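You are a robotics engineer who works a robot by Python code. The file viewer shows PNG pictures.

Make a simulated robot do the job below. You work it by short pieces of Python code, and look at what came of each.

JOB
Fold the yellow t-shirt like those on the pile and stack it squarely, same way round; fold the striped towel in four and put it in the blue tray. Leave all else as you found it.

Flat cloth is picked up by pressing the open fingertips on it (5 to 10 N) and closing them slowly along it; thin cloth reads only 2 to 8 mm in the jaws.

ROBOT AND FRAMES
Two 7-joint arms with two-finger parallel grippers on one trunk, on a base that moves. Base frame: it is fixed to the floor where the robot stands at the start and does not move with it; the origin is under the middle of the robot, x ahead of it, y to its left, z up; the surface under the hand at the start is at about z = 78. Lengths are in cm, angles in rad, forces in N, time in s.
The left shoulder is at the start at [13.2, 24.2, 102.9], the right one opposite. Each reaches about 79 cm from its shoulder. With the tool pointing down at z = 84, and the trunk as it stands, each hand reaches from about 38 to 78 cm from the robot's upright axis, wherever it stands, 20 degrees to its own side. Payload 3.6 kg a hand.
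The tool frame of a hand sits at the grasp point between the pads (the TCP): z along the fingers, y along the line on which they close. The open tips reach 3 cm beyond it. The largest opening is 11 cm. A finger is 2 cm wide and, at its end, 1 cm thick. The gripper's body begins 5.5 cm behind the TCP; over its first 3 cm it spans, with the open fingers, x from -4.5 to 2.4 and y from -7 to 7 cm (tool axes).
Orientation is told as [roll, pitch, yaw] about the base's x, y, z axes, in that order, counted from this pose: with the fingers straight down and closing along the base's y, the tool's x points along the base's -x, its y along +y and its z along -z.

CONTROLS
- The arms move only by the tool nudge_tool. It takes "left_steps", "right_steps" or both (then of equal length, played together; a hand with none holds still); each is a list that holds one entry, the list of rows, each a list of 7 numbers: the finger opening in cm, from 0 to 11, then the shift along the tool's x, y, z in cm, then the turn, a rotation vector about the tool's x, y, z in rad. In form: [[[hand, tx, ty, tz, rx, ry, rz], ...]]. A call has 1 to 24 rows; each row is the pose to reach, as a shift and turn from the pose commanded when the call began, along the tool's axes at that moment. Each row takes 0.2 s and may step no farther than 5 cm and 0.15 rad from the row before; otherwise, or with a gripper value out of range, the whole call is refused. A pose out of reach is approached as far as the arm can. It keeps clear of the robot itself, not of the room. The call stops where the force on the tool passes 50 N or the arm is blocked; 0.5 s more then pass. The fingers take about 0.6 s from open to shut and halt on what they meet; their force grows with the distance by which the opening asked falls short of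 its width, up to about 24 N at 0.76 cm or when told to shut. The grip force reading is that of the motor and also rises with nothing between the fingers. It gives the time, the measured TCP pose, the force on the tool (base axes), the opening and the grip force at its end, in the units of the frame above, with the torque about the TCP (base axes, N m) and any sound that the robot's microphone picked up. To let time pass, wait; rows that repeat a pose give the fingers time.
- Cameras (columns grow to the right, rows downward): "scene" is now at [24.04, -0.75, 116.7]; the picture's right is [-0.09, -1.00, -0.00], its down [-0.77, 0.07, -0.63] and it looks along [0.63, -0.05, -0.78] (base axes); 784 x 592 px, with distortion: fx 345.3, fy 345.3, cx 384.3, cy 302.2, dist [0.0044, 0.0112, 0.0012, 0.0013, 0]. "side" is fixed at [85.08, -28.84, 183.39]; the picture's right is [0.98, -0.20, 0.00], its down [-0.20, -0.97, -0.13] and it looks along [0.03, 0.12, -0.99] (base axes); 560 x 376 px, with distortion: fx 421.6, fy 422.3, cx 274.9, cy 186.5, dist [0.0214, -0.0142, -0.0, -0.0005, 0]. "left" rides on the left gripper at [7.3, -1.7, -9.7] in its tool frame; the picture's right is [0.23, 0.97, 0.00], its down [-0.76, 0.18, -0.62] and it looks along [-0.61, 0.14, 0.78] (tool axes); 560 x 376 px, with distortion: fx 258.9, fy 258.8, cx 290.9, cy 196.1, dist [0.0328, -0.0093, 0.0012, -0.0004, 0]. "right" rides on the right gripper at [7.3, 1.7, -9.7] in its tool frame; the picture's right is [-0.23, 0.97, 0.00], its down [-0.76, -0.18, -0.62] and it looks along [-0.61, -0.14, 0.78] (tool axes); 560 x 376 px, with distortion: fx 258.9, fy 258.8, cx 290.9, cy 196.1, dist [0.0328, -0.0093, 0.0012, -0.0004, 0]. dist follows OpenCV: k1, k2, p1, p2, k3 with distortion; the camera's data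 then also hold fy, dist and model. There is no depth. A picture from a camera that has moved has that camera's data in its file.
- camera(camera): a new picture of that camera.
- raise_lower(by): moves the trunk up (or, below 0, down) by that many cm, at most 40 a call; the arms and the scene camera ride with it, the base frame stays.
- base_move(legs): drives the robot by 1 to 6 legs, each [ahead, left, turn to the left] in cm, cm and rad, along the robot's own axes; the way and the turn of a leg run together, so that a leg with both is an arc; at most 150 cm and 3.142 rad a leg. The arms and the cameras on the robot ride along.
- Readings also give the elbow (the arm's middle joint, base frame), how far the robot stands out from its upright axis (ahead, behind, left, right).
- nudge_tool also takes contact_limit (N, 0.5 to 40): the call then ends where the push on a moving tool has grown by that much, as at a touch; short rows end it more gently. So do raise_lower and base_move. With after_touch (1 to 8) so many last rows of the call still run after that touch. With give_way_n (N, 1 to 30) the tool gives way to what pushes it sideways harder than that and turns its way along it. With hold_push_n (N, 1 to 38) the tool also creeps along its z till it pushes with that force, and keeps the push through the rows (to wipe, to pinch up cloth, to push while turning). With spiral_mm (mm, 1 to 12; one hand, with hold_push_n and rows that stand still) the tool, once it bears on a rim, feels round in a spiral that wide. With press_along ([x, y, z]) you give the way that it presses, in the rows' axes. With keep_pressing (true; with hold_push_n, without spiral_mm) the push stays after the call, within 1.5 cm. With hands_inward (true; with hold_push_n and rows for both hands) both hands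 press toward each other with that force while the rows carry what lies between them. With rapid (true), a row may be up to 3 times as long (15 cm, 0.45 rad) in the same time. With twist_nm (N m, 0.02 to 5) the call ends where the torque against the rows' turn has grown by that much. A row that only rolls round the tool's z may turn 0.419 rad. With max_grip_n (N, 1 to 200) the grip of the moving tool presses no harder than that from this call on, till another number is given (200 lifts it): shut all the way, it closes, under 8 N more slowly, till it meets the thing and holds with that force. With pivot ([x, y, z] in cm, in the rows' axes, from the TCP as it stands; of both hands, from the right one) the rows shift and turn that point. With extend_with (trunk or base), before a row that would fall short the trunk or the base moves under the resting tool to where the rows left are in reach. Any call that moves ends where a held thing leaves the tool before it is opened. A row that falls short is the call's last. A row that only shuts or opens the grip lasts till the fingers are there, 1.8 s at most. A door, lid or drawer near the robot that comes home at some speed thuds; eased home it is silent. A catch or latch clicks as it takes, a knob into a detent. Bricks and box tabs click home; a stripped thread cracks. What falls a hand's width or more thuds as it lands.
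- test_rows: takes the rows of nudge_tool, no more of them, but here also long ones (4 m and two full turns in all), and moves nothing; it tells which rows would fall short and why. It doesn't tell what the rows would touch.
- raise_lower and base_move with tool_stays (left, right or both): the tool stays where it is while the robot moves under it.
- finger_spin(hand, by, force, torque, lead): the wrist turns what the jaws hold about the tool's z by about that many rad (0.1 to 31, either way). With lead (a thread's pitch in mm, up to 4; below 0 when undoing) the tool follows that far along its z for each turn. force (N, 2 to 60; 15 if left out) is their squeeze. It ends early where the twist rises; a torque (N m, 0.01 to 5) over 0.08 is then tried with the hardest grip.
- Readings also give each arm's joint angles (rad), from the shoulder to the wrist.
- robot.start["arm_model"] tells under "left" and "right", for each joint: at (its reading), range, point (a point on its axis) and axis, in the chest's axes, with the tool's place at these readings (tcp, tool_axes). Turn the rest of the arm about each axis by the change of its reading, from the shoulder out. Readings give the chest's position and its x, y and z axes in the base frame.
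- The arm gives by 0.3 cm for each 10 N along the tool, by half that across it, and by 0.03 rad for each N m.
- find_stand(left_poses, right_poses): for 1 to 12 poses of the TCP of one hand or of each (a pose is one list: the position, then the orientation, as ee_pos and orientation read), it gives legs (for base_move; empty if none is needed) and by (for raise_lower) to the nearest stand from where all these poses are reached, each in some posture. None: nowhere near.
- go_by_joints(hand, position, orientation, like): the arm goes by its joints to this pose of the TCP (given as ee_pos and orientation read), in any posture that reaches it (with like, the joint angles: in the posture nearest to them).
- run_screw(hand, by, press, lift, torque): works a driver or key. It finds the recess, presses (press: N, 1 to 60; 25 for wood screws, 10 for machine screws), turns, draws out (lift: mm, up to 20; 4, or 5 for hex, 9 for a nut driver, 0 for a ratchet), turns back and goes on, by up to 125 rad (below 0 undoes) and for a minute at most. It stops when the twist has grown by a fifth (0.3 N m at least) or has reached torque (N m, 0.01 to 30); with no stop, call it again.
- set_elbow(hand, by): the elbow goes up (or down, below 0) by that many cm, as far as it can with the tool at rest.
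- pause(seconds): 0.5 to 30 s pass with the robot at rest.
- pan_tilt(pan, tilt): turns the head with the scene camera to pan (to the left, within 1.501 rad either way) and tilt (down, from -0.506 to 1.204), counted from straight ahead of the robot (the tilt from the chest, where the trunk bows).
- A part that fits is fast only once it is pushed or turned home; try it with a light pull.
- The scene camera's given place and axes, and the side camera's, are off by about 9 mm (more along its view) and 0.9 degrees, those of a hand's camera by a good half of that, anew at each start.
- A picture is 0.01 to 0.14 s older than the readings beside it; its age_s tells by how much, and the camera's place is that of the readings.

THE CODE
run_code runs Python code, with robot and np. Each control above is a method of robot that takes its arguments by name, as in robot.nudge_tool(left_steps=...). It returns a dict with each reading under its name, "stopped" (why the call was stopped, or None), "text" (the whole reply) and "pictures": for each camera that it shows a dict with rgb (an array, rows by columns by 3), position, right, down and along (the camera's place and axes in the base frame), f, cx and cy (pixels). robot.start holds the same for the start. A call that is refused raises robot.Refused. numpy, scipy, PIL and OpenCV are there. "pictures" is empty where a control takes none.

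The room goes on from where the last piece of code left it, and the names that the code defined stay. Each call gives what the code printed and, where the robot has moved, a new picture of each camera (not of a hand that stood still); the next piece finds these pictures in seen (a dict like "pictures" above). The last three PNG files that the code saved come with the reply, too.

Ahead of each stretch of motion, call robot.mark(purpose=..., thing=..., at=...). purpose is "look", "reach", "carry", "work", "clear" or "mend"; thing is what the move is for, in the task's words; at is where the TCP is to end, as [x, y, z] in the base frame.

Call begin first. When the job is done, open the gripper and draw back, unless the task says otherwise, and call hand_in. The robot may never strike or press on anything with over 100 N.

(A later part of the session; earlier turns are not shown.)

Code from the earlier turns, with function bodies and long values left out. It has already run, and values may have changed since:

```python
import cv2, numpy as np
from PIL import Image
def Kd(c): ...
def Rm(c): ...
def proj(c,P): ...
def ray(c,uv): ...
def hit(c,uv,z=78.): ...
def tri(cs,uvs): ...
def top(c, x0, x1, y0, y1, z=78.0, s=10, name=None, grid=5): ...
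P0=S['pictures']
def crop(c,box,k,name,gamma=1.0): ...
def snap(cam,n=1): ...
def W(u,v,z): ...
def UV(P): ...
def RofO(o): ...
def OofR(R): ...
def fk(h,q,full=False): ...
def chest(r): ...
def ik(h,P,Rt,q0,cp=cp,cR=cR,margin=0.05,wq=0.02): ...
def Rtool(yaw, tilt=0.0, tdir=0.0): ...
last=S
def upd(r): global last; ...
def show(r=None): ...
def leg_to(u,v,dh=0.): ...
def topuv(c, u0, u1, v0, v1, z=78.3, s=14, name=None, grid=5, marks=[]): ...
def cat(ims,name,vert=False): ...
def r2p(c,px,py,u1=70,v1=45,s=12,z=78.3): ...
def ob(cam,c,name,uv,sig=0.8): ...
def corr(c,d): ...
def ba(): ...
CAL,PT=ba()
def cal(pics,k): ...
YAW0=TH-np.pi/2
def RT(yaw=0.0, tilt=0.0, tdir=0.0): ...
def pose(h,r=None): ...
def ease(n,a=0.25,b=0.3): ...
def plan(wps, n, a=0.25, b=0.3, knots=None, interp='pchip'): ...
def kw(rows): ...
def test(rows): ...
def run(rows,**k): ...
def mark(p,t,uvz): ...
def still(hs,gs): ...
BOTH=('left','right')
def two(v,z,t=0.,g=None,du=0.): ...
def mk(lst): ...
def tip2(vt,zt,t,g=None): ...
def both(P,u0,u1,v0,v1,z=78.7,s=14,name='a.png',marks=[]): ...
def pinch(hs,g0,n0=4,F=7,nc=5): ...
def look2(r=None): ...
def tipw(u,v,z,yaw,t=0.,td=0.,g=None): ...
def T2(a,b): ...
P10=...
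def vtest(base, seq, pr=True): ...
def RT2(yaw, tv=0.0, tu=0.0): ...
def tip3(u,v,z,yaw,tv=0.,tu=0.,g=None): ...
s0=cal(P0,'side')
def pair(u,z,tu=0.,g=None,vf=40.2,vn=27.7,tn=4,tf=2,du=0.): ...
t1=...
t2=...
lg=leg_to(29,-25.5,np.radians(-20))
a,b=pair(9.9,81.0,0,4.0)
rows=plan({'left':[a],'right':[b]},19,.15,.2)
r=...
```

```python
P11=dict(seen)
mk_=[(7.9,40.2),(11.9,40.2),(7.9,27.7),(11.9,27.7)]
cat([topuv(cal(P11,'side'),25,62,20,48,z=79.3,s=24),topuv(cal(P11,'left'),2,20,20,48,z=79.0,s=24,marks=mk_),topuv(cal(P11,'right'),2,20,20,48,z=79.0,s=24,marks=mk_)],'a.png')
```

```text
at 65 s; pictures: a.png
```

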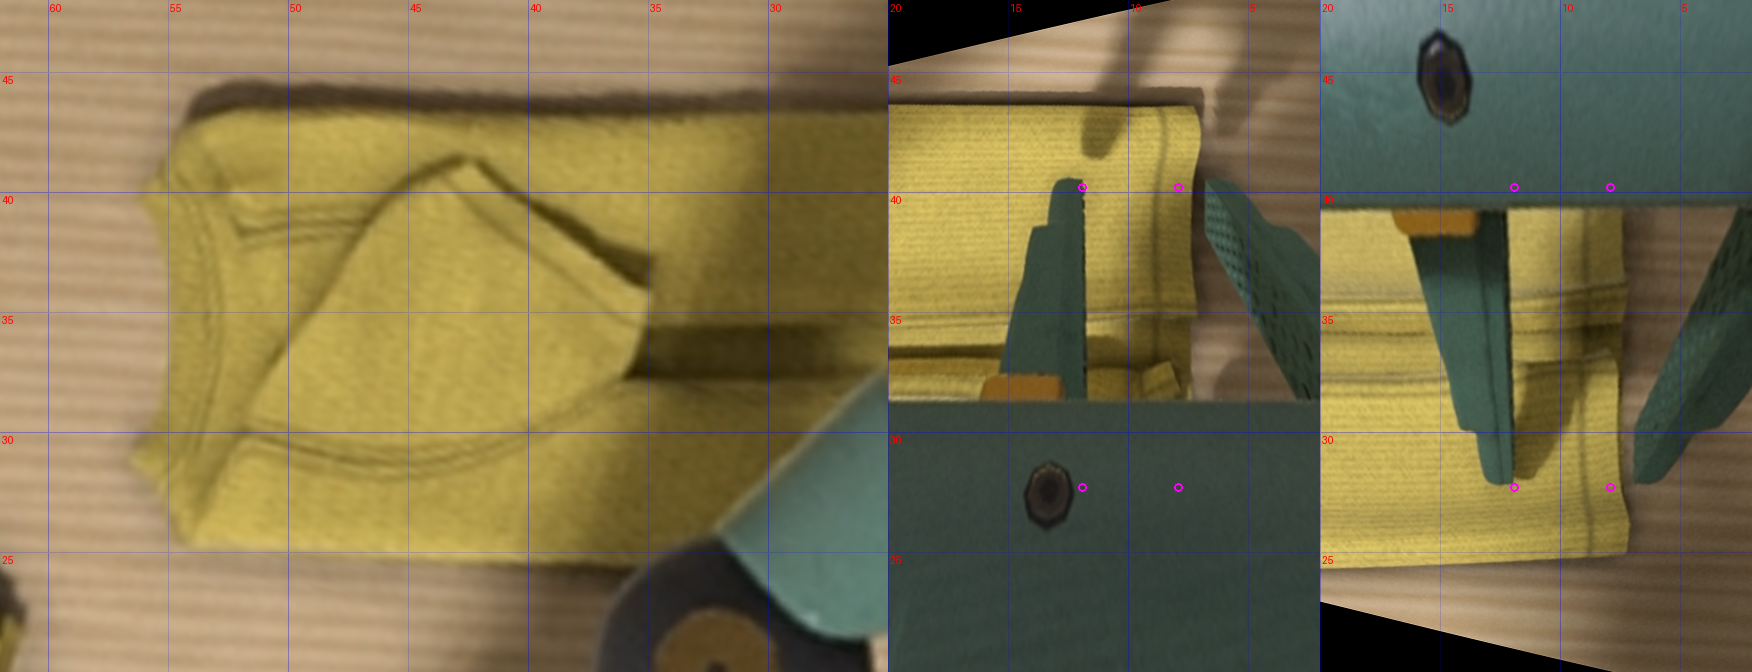

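```python
mark('reach','yellow t-shirt',(9.95,40.2,81.4))
a,b=pair(9.95,78.95,0,4.0,vf=40.3,vn=27.8)
r=run(plan({'left':[a],'right':[b]},3))
r=pinch(BOTH,4.0); show()
P12=look2()
both(P12,0,62,18,50,z=79.2)
def hands(P,name='b.png',bl=(150,50,430,260),br=(140,50,420,260)):
    cat([Image.fromarray(P['left']['rgb']).crop(bl).resize((880,660),Image.BICUBIC),Image.fromarray(P['right']['rgb']).crop(br).resize((880,660),Image.BICUBIC)],name)
hands(P12)
```

```text
["left joints allow a turn about the tool's z of: [1.571, -4.538]", "right joints allow a turn about the tool's z of: [2.094, -4.887]"]
["left joints allow a turn about the tool's z of: [1.571, -4.538]", "right joints allow a turn about the tool's z of: [2.094, -4.887]"]
t 69.8 stopped: None
  left uvz [ 9.98 40.21 81.32] o [0.005, 0.04, 1.625] F [0.1, 0.6, 6.8] open 0.71 grip 17.9 q [1.737, 0.002, -1.292, 0.764, 1.887, -1.99, -1.407] elb [34. 24. 99.]
  right uvz [10.   27.56 81.76] o [0.002, -0.075, -1.515] F [1.5, 0.3, 6.7] open 0.76 grip 13.5 q [1.909, 0.188, -1.665, 1.484, 2.066, -1.724, 1.477] elb [-12.   7. 103.]
  base uv [ 29.1 -25.7] hd -0.348 out [77.0, 32.0, 30.0, 33.0]
at 70 s; pictures: scene, right, left, side, a.png, b.png
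```

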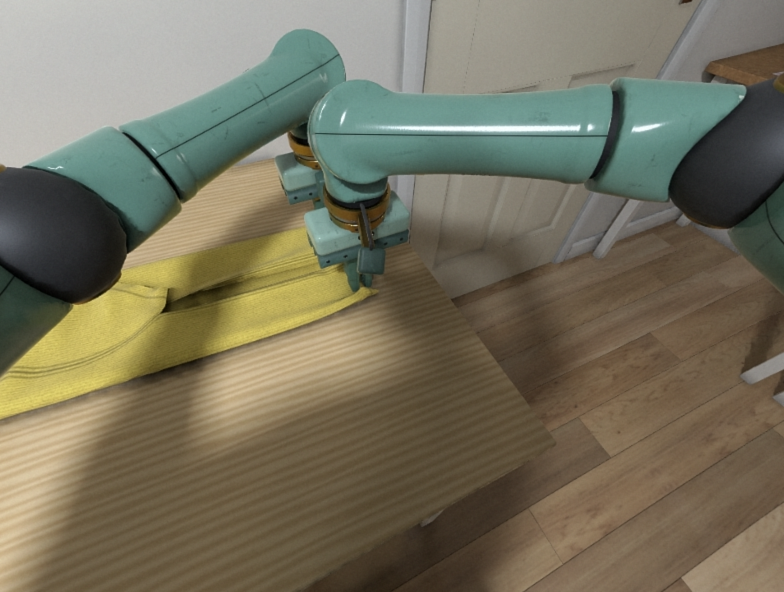

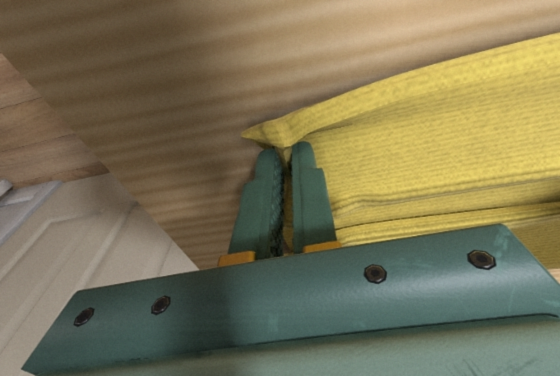

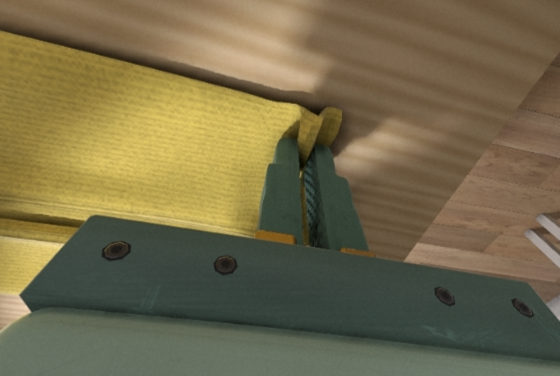

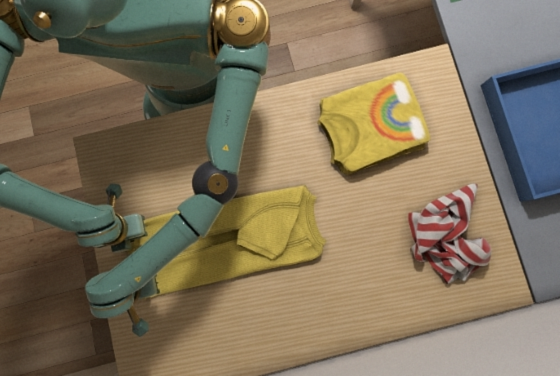

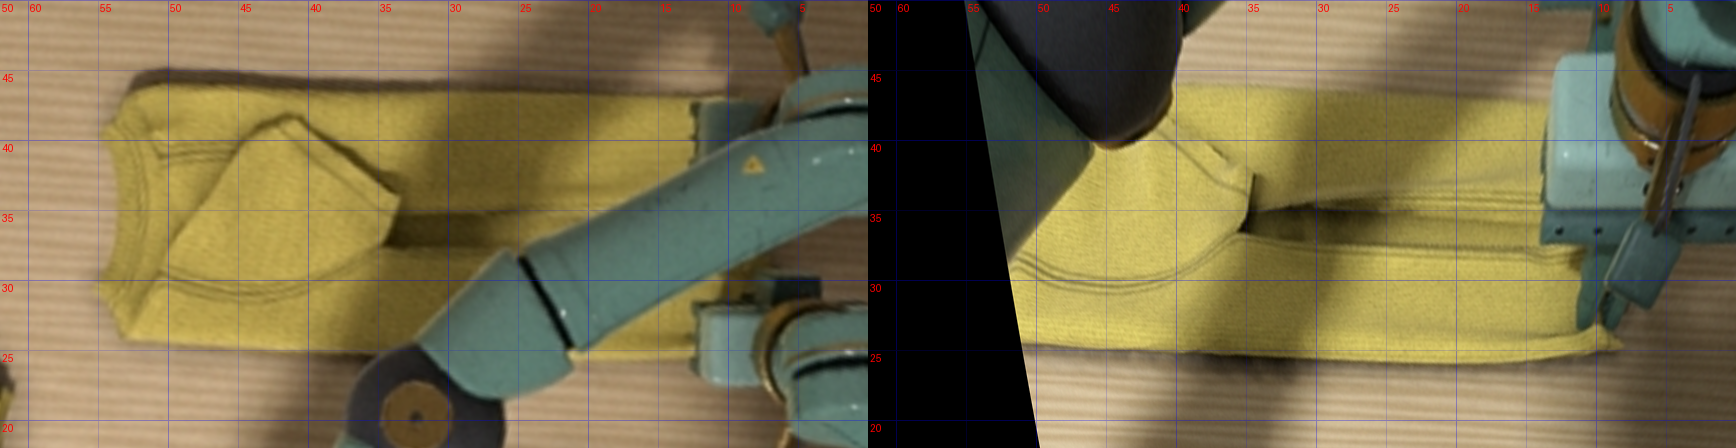

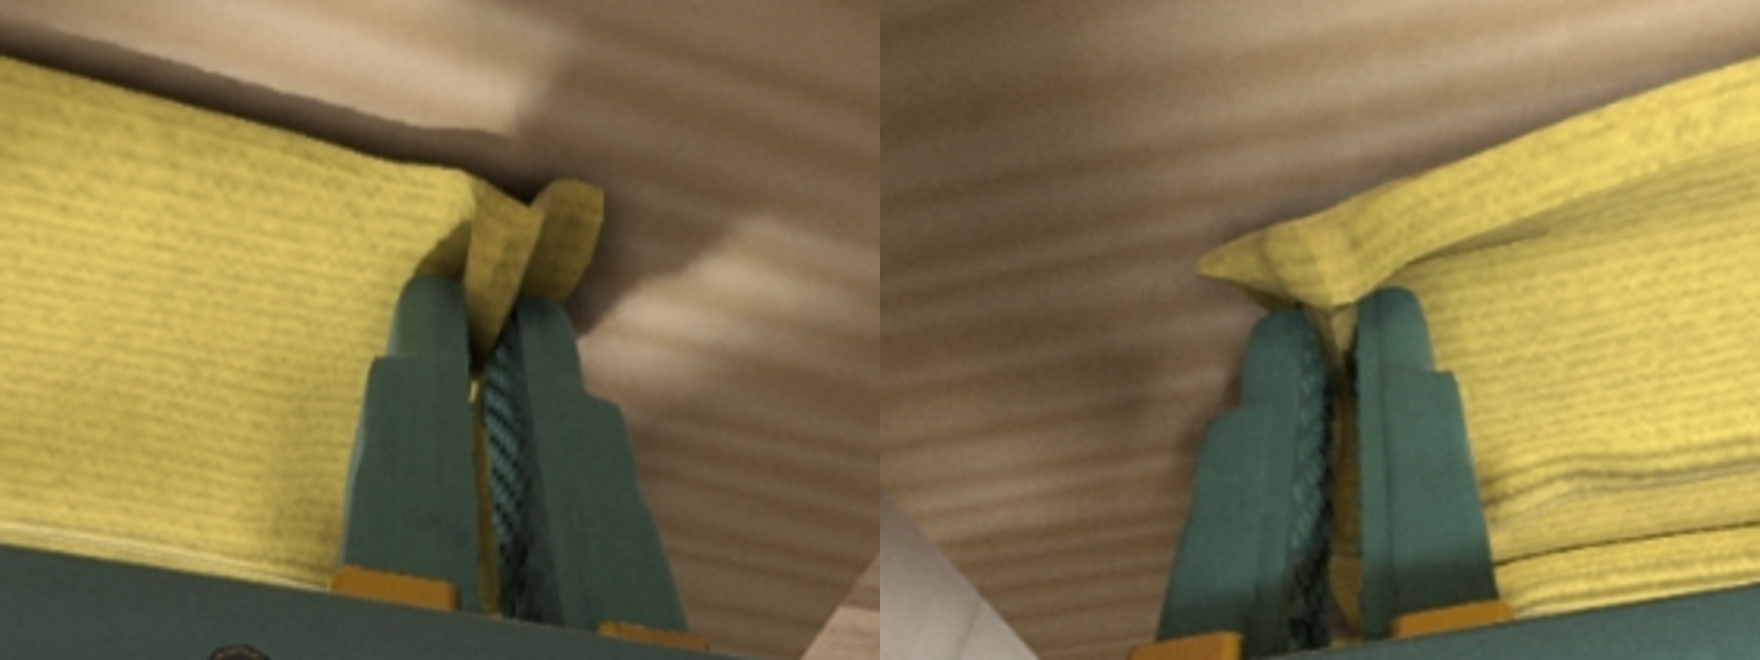

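```python
mark('work','yellow t-shirt',(48.7,41.3,84))
rows=plan(mk([pair(11.2,84.5,0,None,40.3,27.75),pair(16,90.8,-2,None,40.45,27.85)]),8,.3,.25)
if 'every' in test(rows):
    r=run(rows); show()
    bu,bv=UV(np.r_[last['robot x, y, heading'][:2],0])[0,:2]; hd=last['robot x, y, heading'][2]-YAW0
    if r['stopped'] is None and min(r['left_opening'],r['right_opening'])>0.3:
        r=upd(robot.base_move(legs=[leg_to(bu+23,bv+0.5,hd)])); show()
```

```text
every row is in reach
["left joints allow a turn about the tool's z of: [2.094, -4.712]", "right joints allow a turn about the tool's z of: [1.92, -5.236]"]
t 71.8 stopped: None
  left uvz [16.08 40.43 93.45] o [0.032, 0.035, 1.63] F [0.3, -0.1, -0.3] open 0.69 grip 18.4 q [1.915, 0.234, -1.248, 1.061, 2.246, -2.3, -1.141] elb [ 41.  26. 104.]
  right uvz [16.14 27.76 93.43] o [-0.038, -0.066, -1.511] F [0.2, 0.0, -0.3] open 0.74 grip 13.3 q [2.173, -0.009, -1.634, 1.325, 2.402, -1.913, 1.587] elb [ -5.   8. 111.]
  base uv [ 29.1 -25.7] hd -0.35 out [75.0, 32.0, 36.0, 30.0]
t 74.2 stopped: None
  left uvz [38.72 40.65 93.4 ] o [0.03, 0.035, 1.626] F [0.1, -0.1, -0.1] open 0.69 grip 17.8 q [1.913, 0.232, -1.25, 1.058, 2.246, -2.302, -1.141] elb [ 64.  26. 104.]
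  right uvz [38.74 27.98 93.42] o [-0.039, -0.066, -1.515] F [0.0, 0.2, -0.6] open 0.74 grip 13.5 q [2.173, -0.005, -1.634, 1.328, 2.4, -1.911, 1.585] elb [ 17.   8. 111.]
  base uv [ 52.4 -25.2] hd -0.356 out [75.0, 31.0, 36.0, 30.0]
at 74 s; pictures: scene, right, left, side
```

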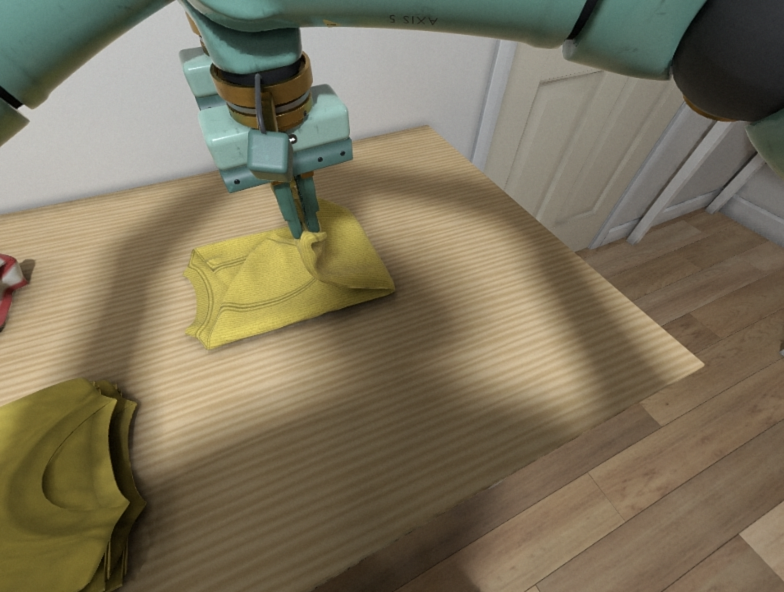

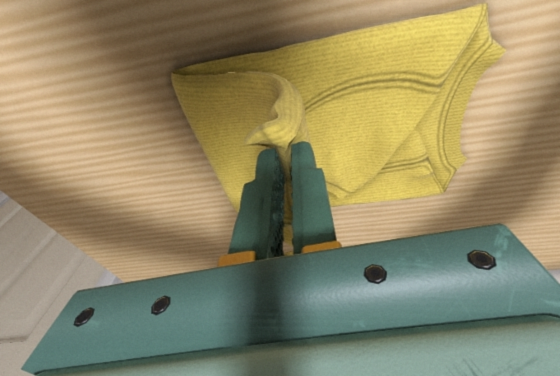

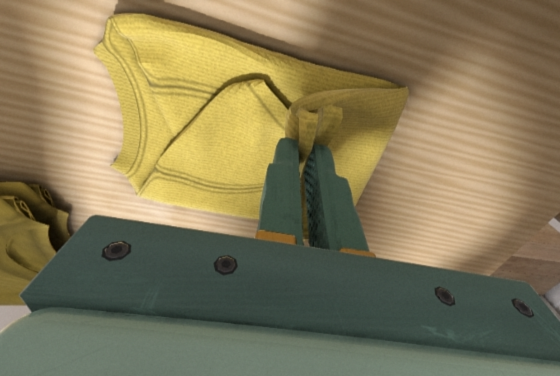

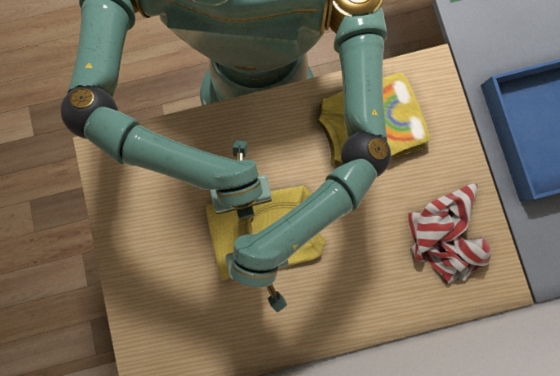

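```python
P13=dict(seen)
def four(P,u0,u1,v0,v1,z=79.3,s=20,name='a.png',marks=[],ks=('side','scene','left','right')):
    ims=[topuv(cal(P,k),u0,u1,v0,v1,z=z,s=s,marks=marks) for k in ks]
    w,h=ims[0].size; I=Image.new('RGB',(2*w,((len(ims)+1)//2)*h))
    for i,m in enumerate(ims): I.paste(m,((i%2)*w,(i//2)*h))
    I.save(name)
four(P13,20,60,20,48)
rows=plan(mk([pair(44.5,86.3,-6,None,41.0,28.4),pair(48.7,81.0,-10,None,41.25,28.65)]),9,.25,.35); test(rows)
```

```text
every row is in reach
at 74 s; pictures: scene, side, a.png
```

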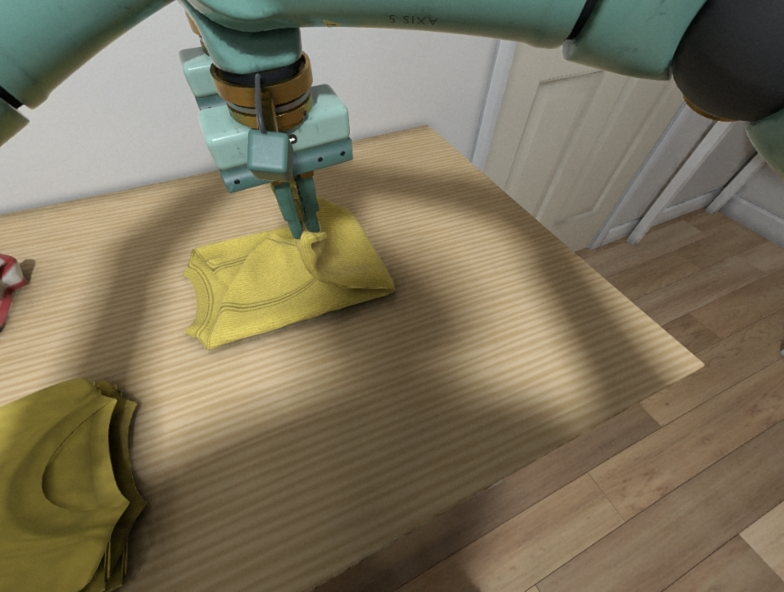

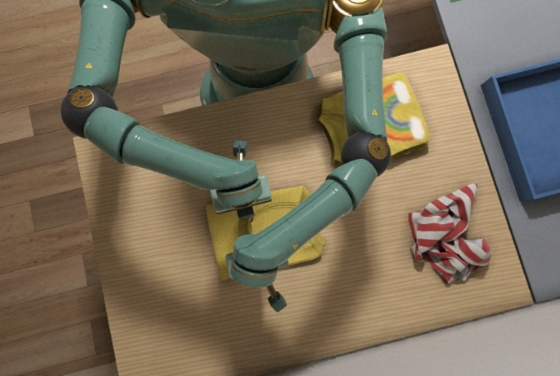

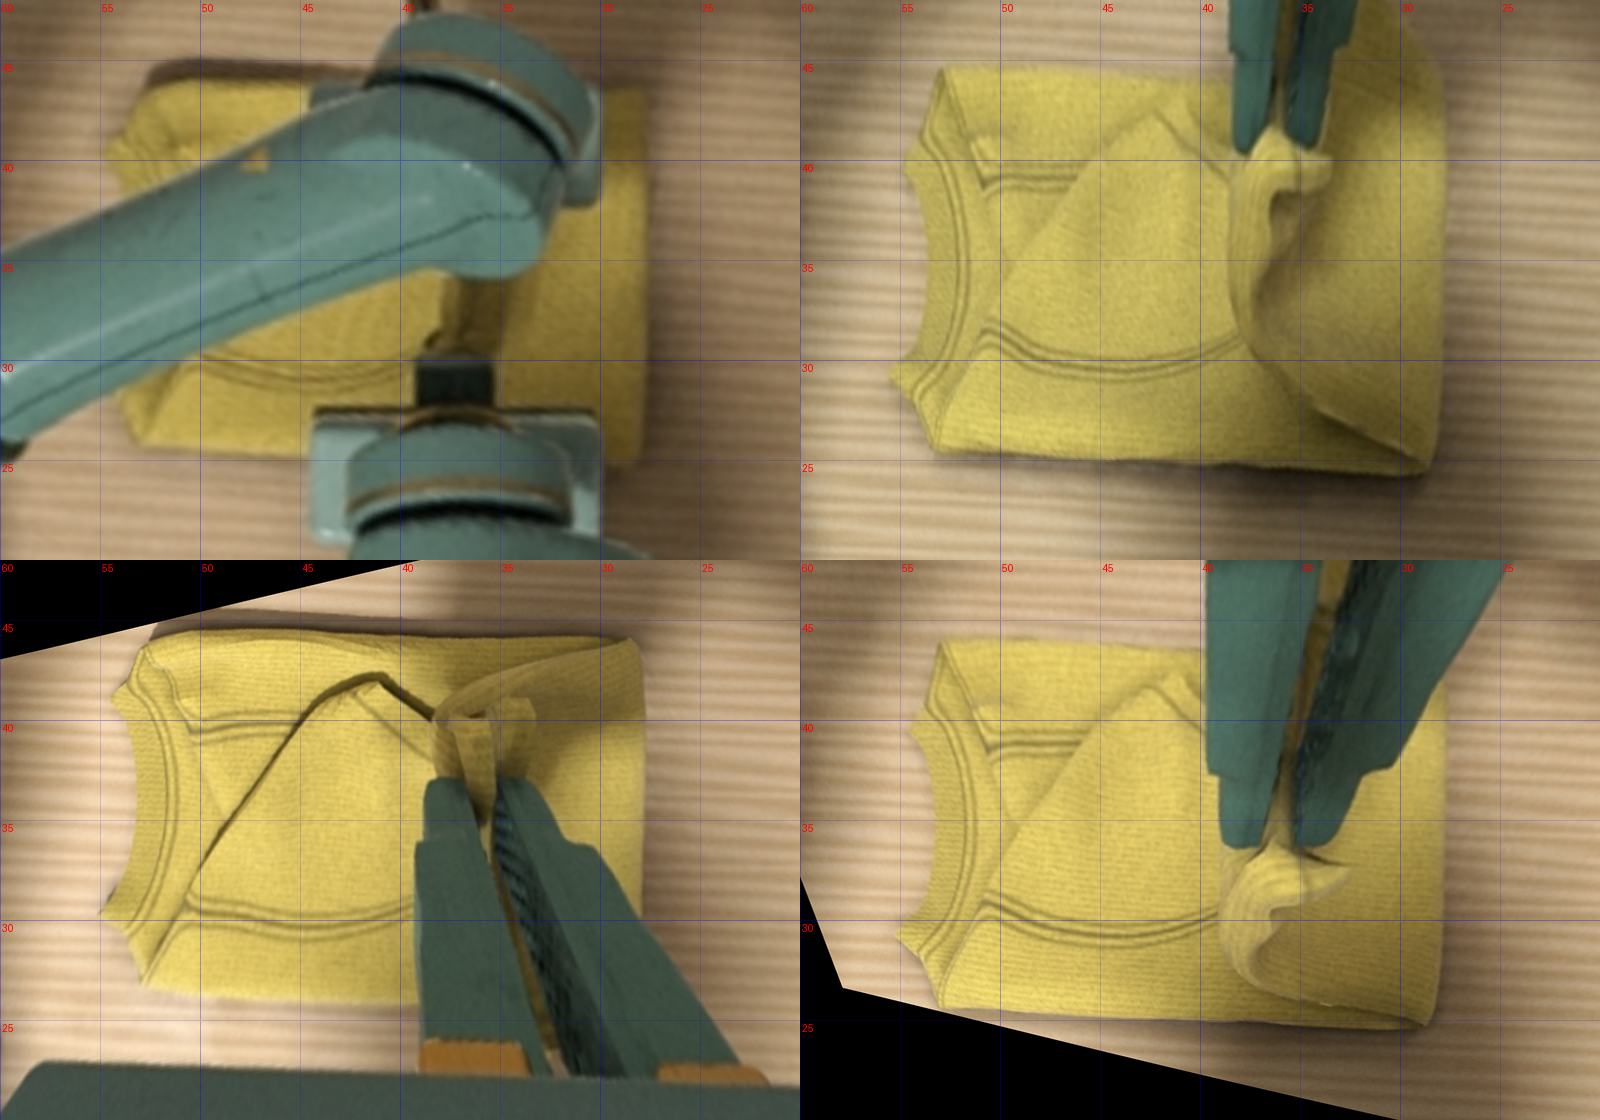

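```python
r=run(rows); show()
P14=look2(); four(P14,22,62,20,48,z=79.8)
```

```text
["left joints allow a turn about the tool's z of: [1.92, -4.538]", "right joints allow a turn about the tool's z of: [1.222, -4.712]"]
t 76.6 stopped: None
  left uvz [49.13 41.11 84.01] o [0.173, 0.037, 1.632] F [-0.4, -0.3, 0.3] open 0.69 grip 18.3 q [1.578, 0.63, -1.087, 1.492, 2.018, -2.047, -1.325] elb [76. 26. 96.]
  right uvz [49.12 28.38 83.97] o [-0.169, -0.07, -1.503] F [-0.3, 0.5, 0.1] open 0.74 grip 13.3 q [2.005, -0.405, -1.74, 1.0, 2.236, -1.892, 1.635] elb [ 29.  10. 106.]
  base uv [ 52.4 -25.2] hd -0.356 out [71.0, 31.0, 48.0, 31.0]
at 77 s; pictures: scene, right, left, side, a.png
```

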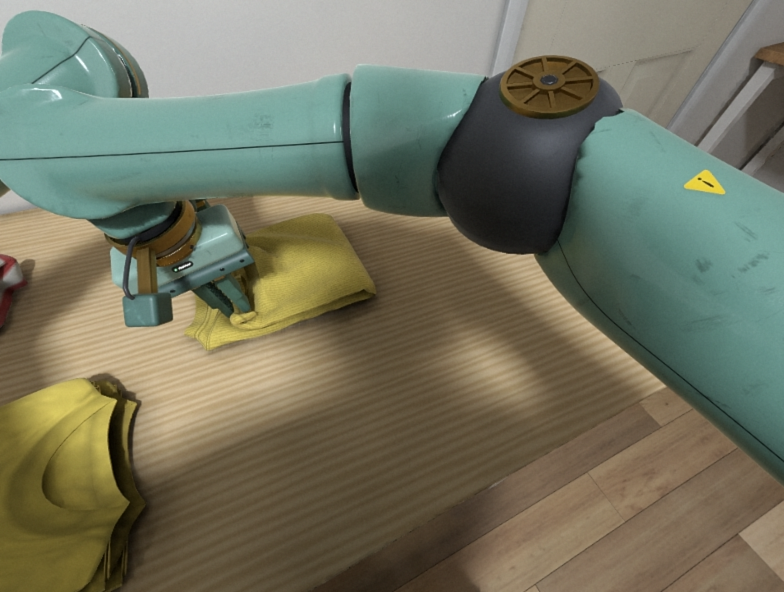

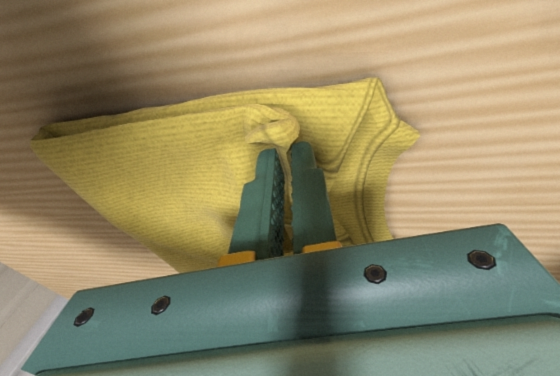

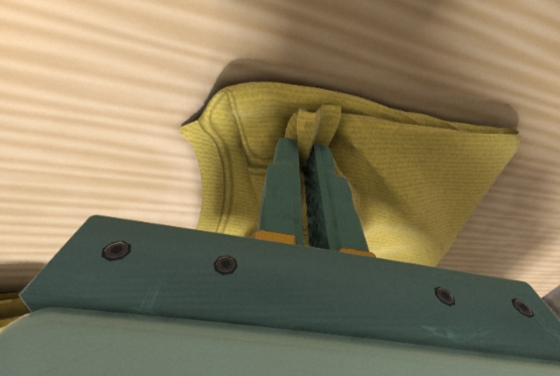

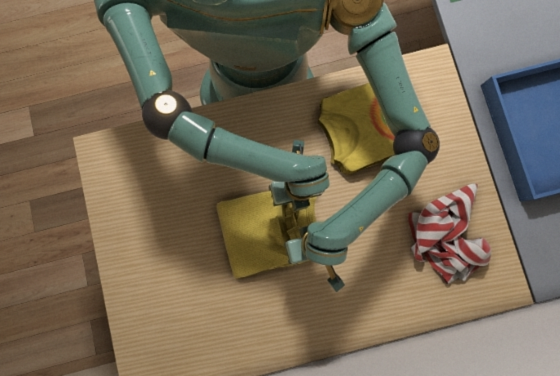

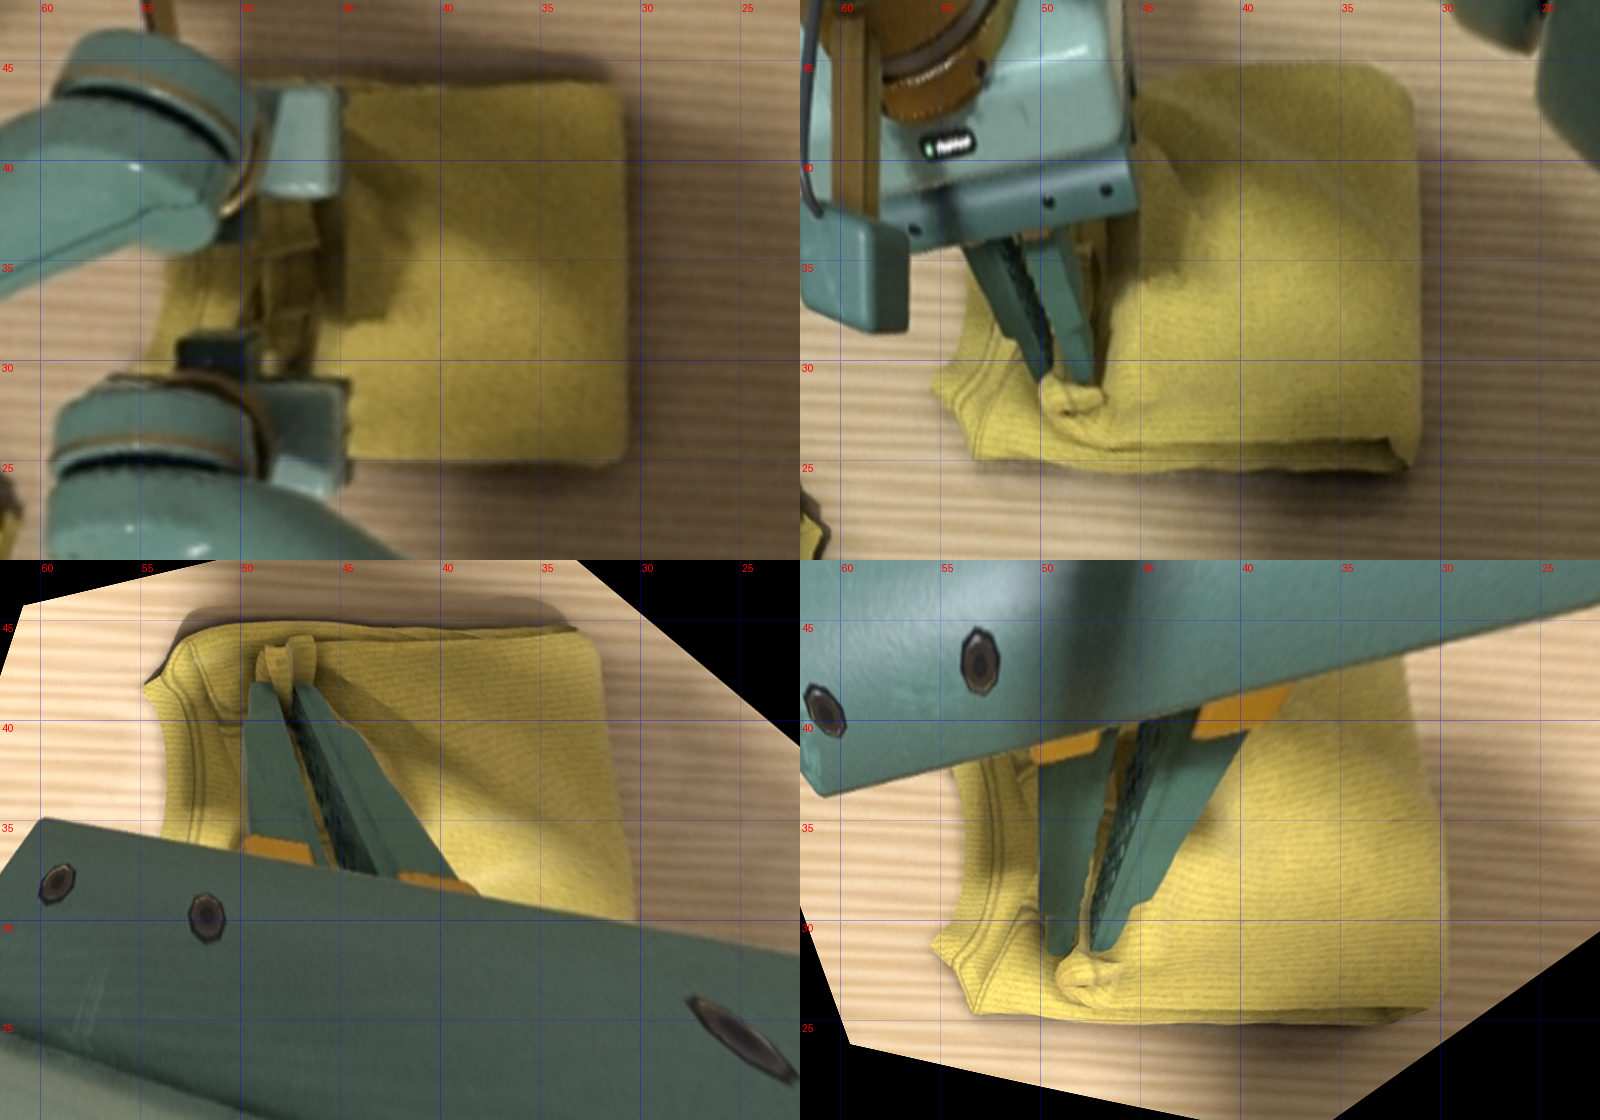

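```python
vv=dict(vf=41.2,vn=28.6)
r=run({h:[[2.2,0,0,-0.1,0,0,0],[4.2,0,0,-0.2,0,0,0]] for h in BOTH})
Q=look2(); hands(Q,'c.png')
rows=plan(mk([pair(52,81.0,-2,4.2,**vv),pair(55.3,81.2,7,4.2,**vv),pair(56.2,83.5,11,4.2,**vv),pair(47,86.8,4,4.6,vf=41.0,vn=28.4),pair(33.5,83.3,0,5.0,vf=40.6,vn=28.0)]),17,.12,.2,knots=[0,.17,.33,.43,.66,1])
if 'every' in test(rows):
    mark('work','yellow t-shirt',(55.3,41.2,84.2)); r=run(rows); show()
    P15=look2(); four(P15,22,62,20,48,z=80.3)
```

```text
["left joints allow a turn about the tool's z of: [1.92, -4.538]", "right joints allow a turn about the tool's z of: [1.222, -4.712]"]
right hand would fall short: row 3, 4, 5 (row 3: joint 2 at its end (1 is at the shoulder); short by 0.6 cm and 0.017 rad; another posture of the arm reaches the last pose; with extend_with the robot looks for a place from which the rows are in reach)
at 78 s; pictures: scene, right, left, side, c.png
```

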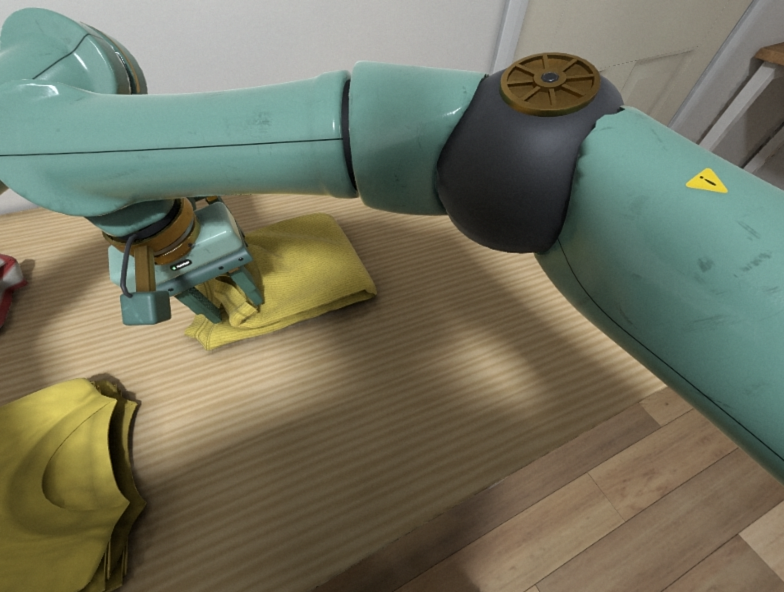

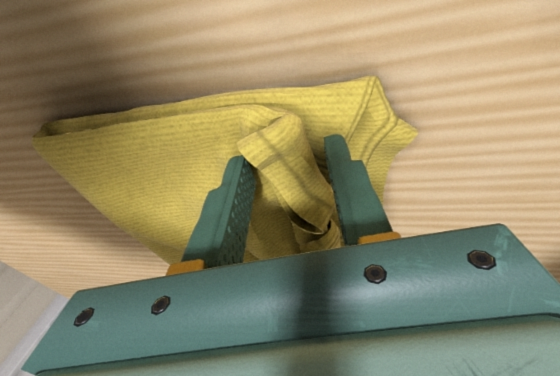

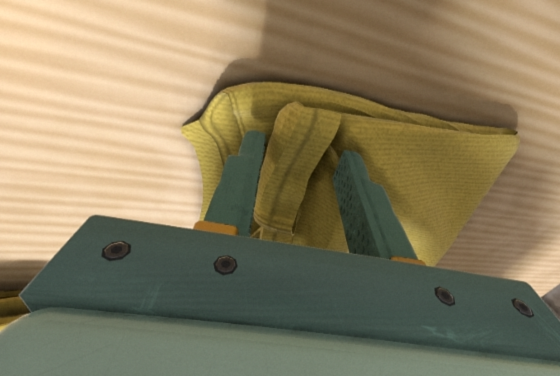

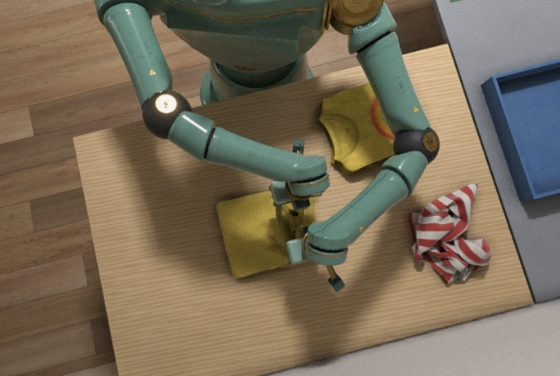

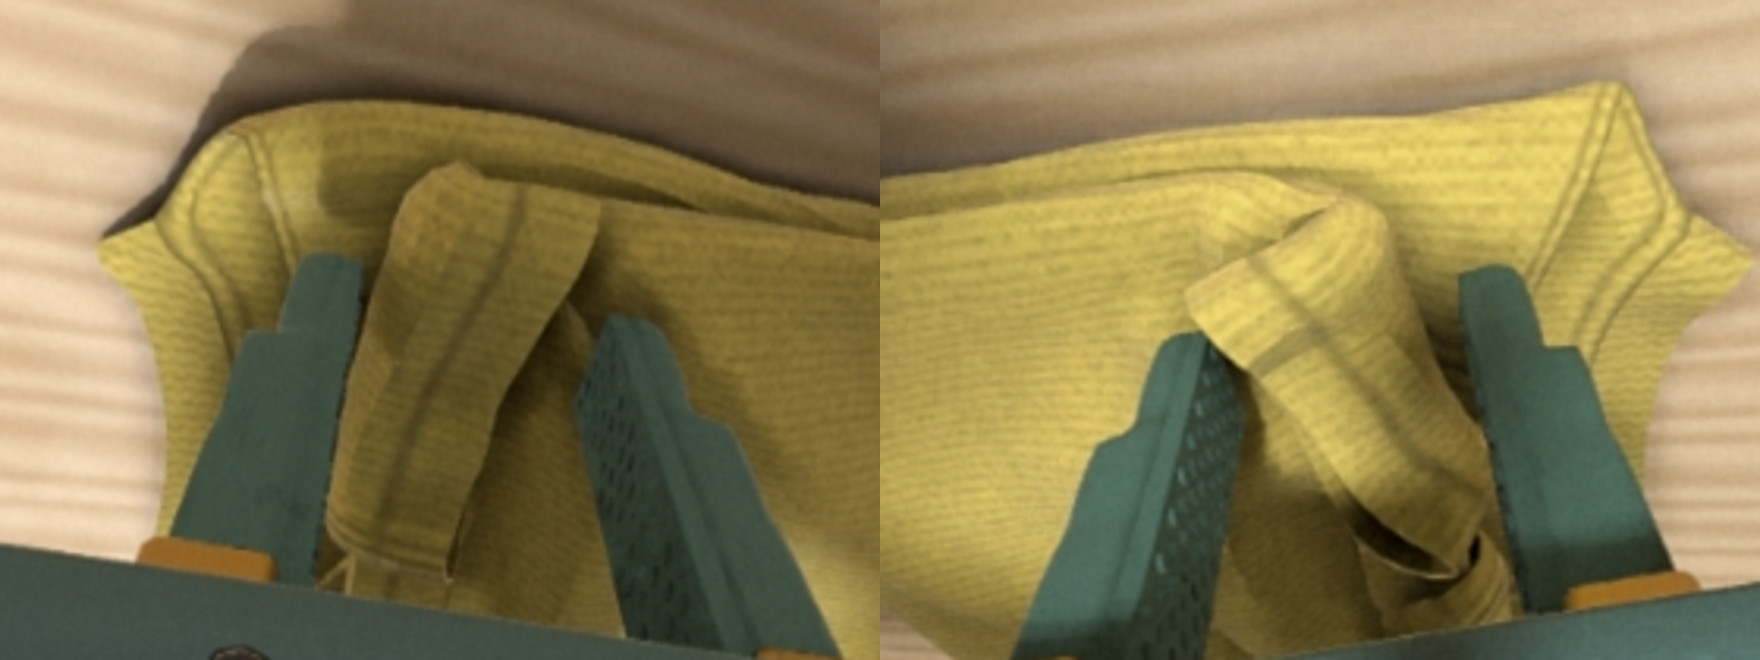

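```python
vv=dict(vf=41.2,vn=28.6,tn=6)
rows=plan(mk([pair(52,81.0,0,4.2,**vv),pair(55.3,81.3,9,4.2,**vv),pair(56.2,83.7,14,4.2,**vv),pair(47,86.8,6,4.6,vf=41.0,vn=28.4),pair(33.5,83.3,0,5.0,vf=40.6,vn=28.0,tn=3)]),17,.12,.2,knots=[0,.17,.33,.43,.66,1])
if 'every' in test(rows):
    mark('work','yellow t-shirt',(55.3,41.2,84.2)); r=run(rows); show()
    P15=look2(); four(P15,22,62,20,48,z=80.3)
```

```text
every row is in reach
["left joints allow a turn about the tool's z of: [1.745, -4.538]", "right joints allow a turn about the tool's z of: [2.094, -5.061]"]
t 81.5 stopped: None
  left uvz [33.54 40.47 86.34] o [0.0, 0.036, 1.629] F [0.3, -0.1, -0.1] open 5.08 grip 0.1 q [1.806, 0.042, -1.25, 0.831, 1.998, -2.145, -1.293] elb [ 58.  25. 101.]
  right uvz [33.46 27.81 86.36] o [-0.007, -0.052, -1.515] F [0.1, 0.3, -0.2] open 4.83 grip 0.0 q [1.993, 0.154, -1.63, 1.45, 2.206, -1.831, 1.515] elb [ 12.   7. 106.]
  base uv [ 52.4 -25.2] hd -0.356 out [76.0, 31.0, 30.0, 32.0]
at 81 s; pictures: scene, right, left, side, a.png
```

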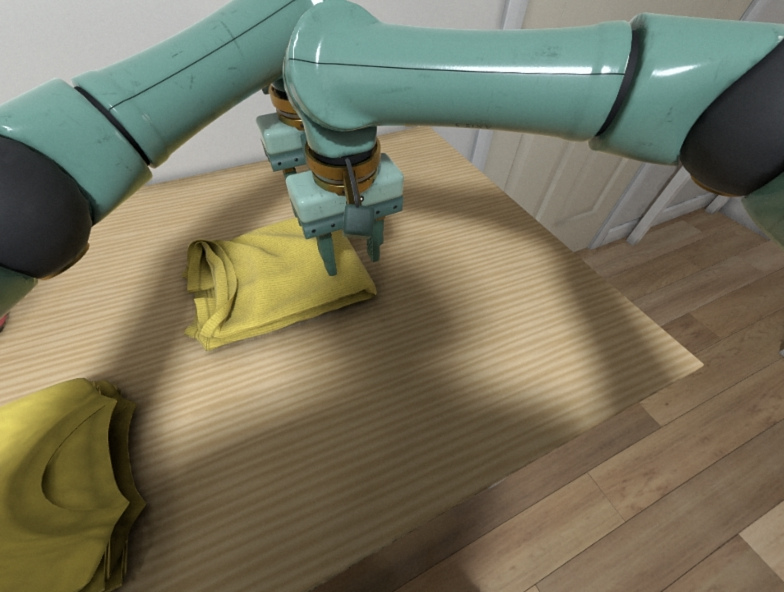

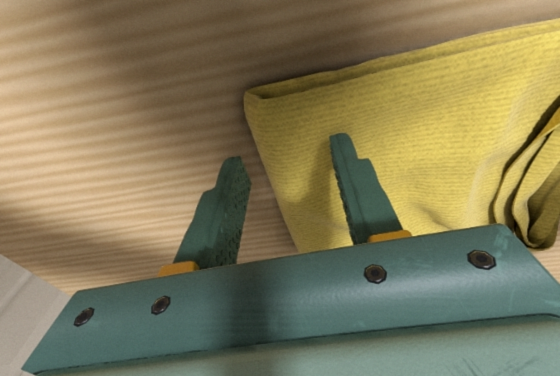

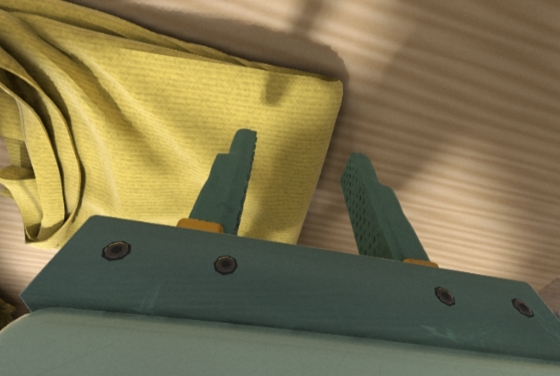

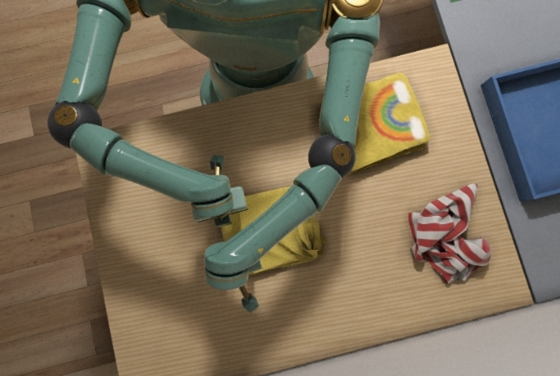

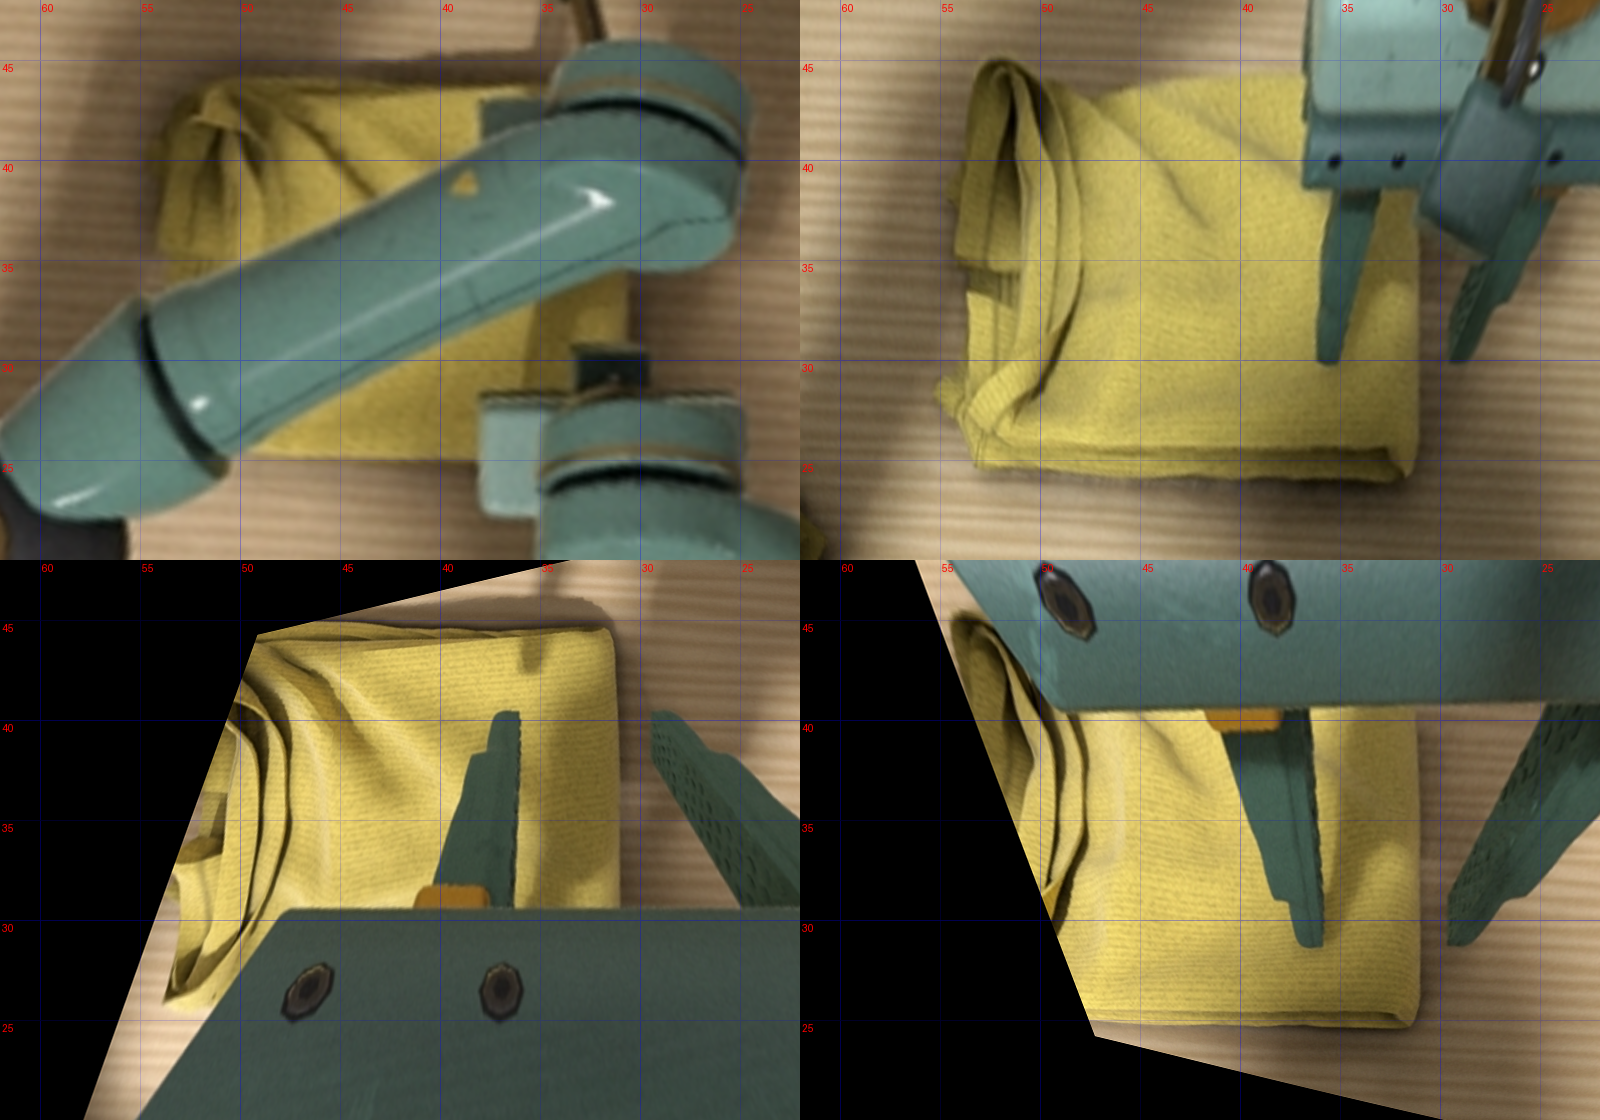

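```python
sc=snap('scene',3); crop(sc,(175,215,285,355),8,'a.png',1.0)
scc=corr(sc,CAL['scene']); lcc=cal(P15,'left')
for z in(80.5,81,81.5,82):
    print(z,UV(hit(scc,[(237,283),(230,283)],z)).round(1).tolist(),UV(hit(lcc,[(80,170),(66,175)],z)).round(1).tolist())
Lw=[tip3(41,38,84.5,-180,2,-4,2.0),tip3(45.6,35.6,82,-180,2,-6,0.6),tip3(46.4,35.3,80.2,-180,2,-6,0.6)]
rows=plan({'left':Lw},8,.25,.3); test(rows)
```

```text
80.5 [[48.0, 33.6, 80.5], [48.8, 34.0, 80.5]] [[47.5, 34.9, 80.5], [48.6, 34.2, 80.5]]
81 [[47.9, 33.1, 81.0], [48.8, 33.5, 81.0]] [[47.2, 35.3, 81.0], [48.2, 34.7, 81.0]]
81.5 [[47.8, 32.6, 81.5], [48.7, 32.9, 81.5]] [[46.8, 35.7, 81.5], [47.8, 35.1, 81.5]]
82 [[47.8, 32.0, 82.0], [48.6, 32.4, 82.0]] [[46.4, 36.1, 82.0], [47.3, 35.5, 82.0]]
every row is in reach
at 81 s; pictures: scene, side, a.png
```

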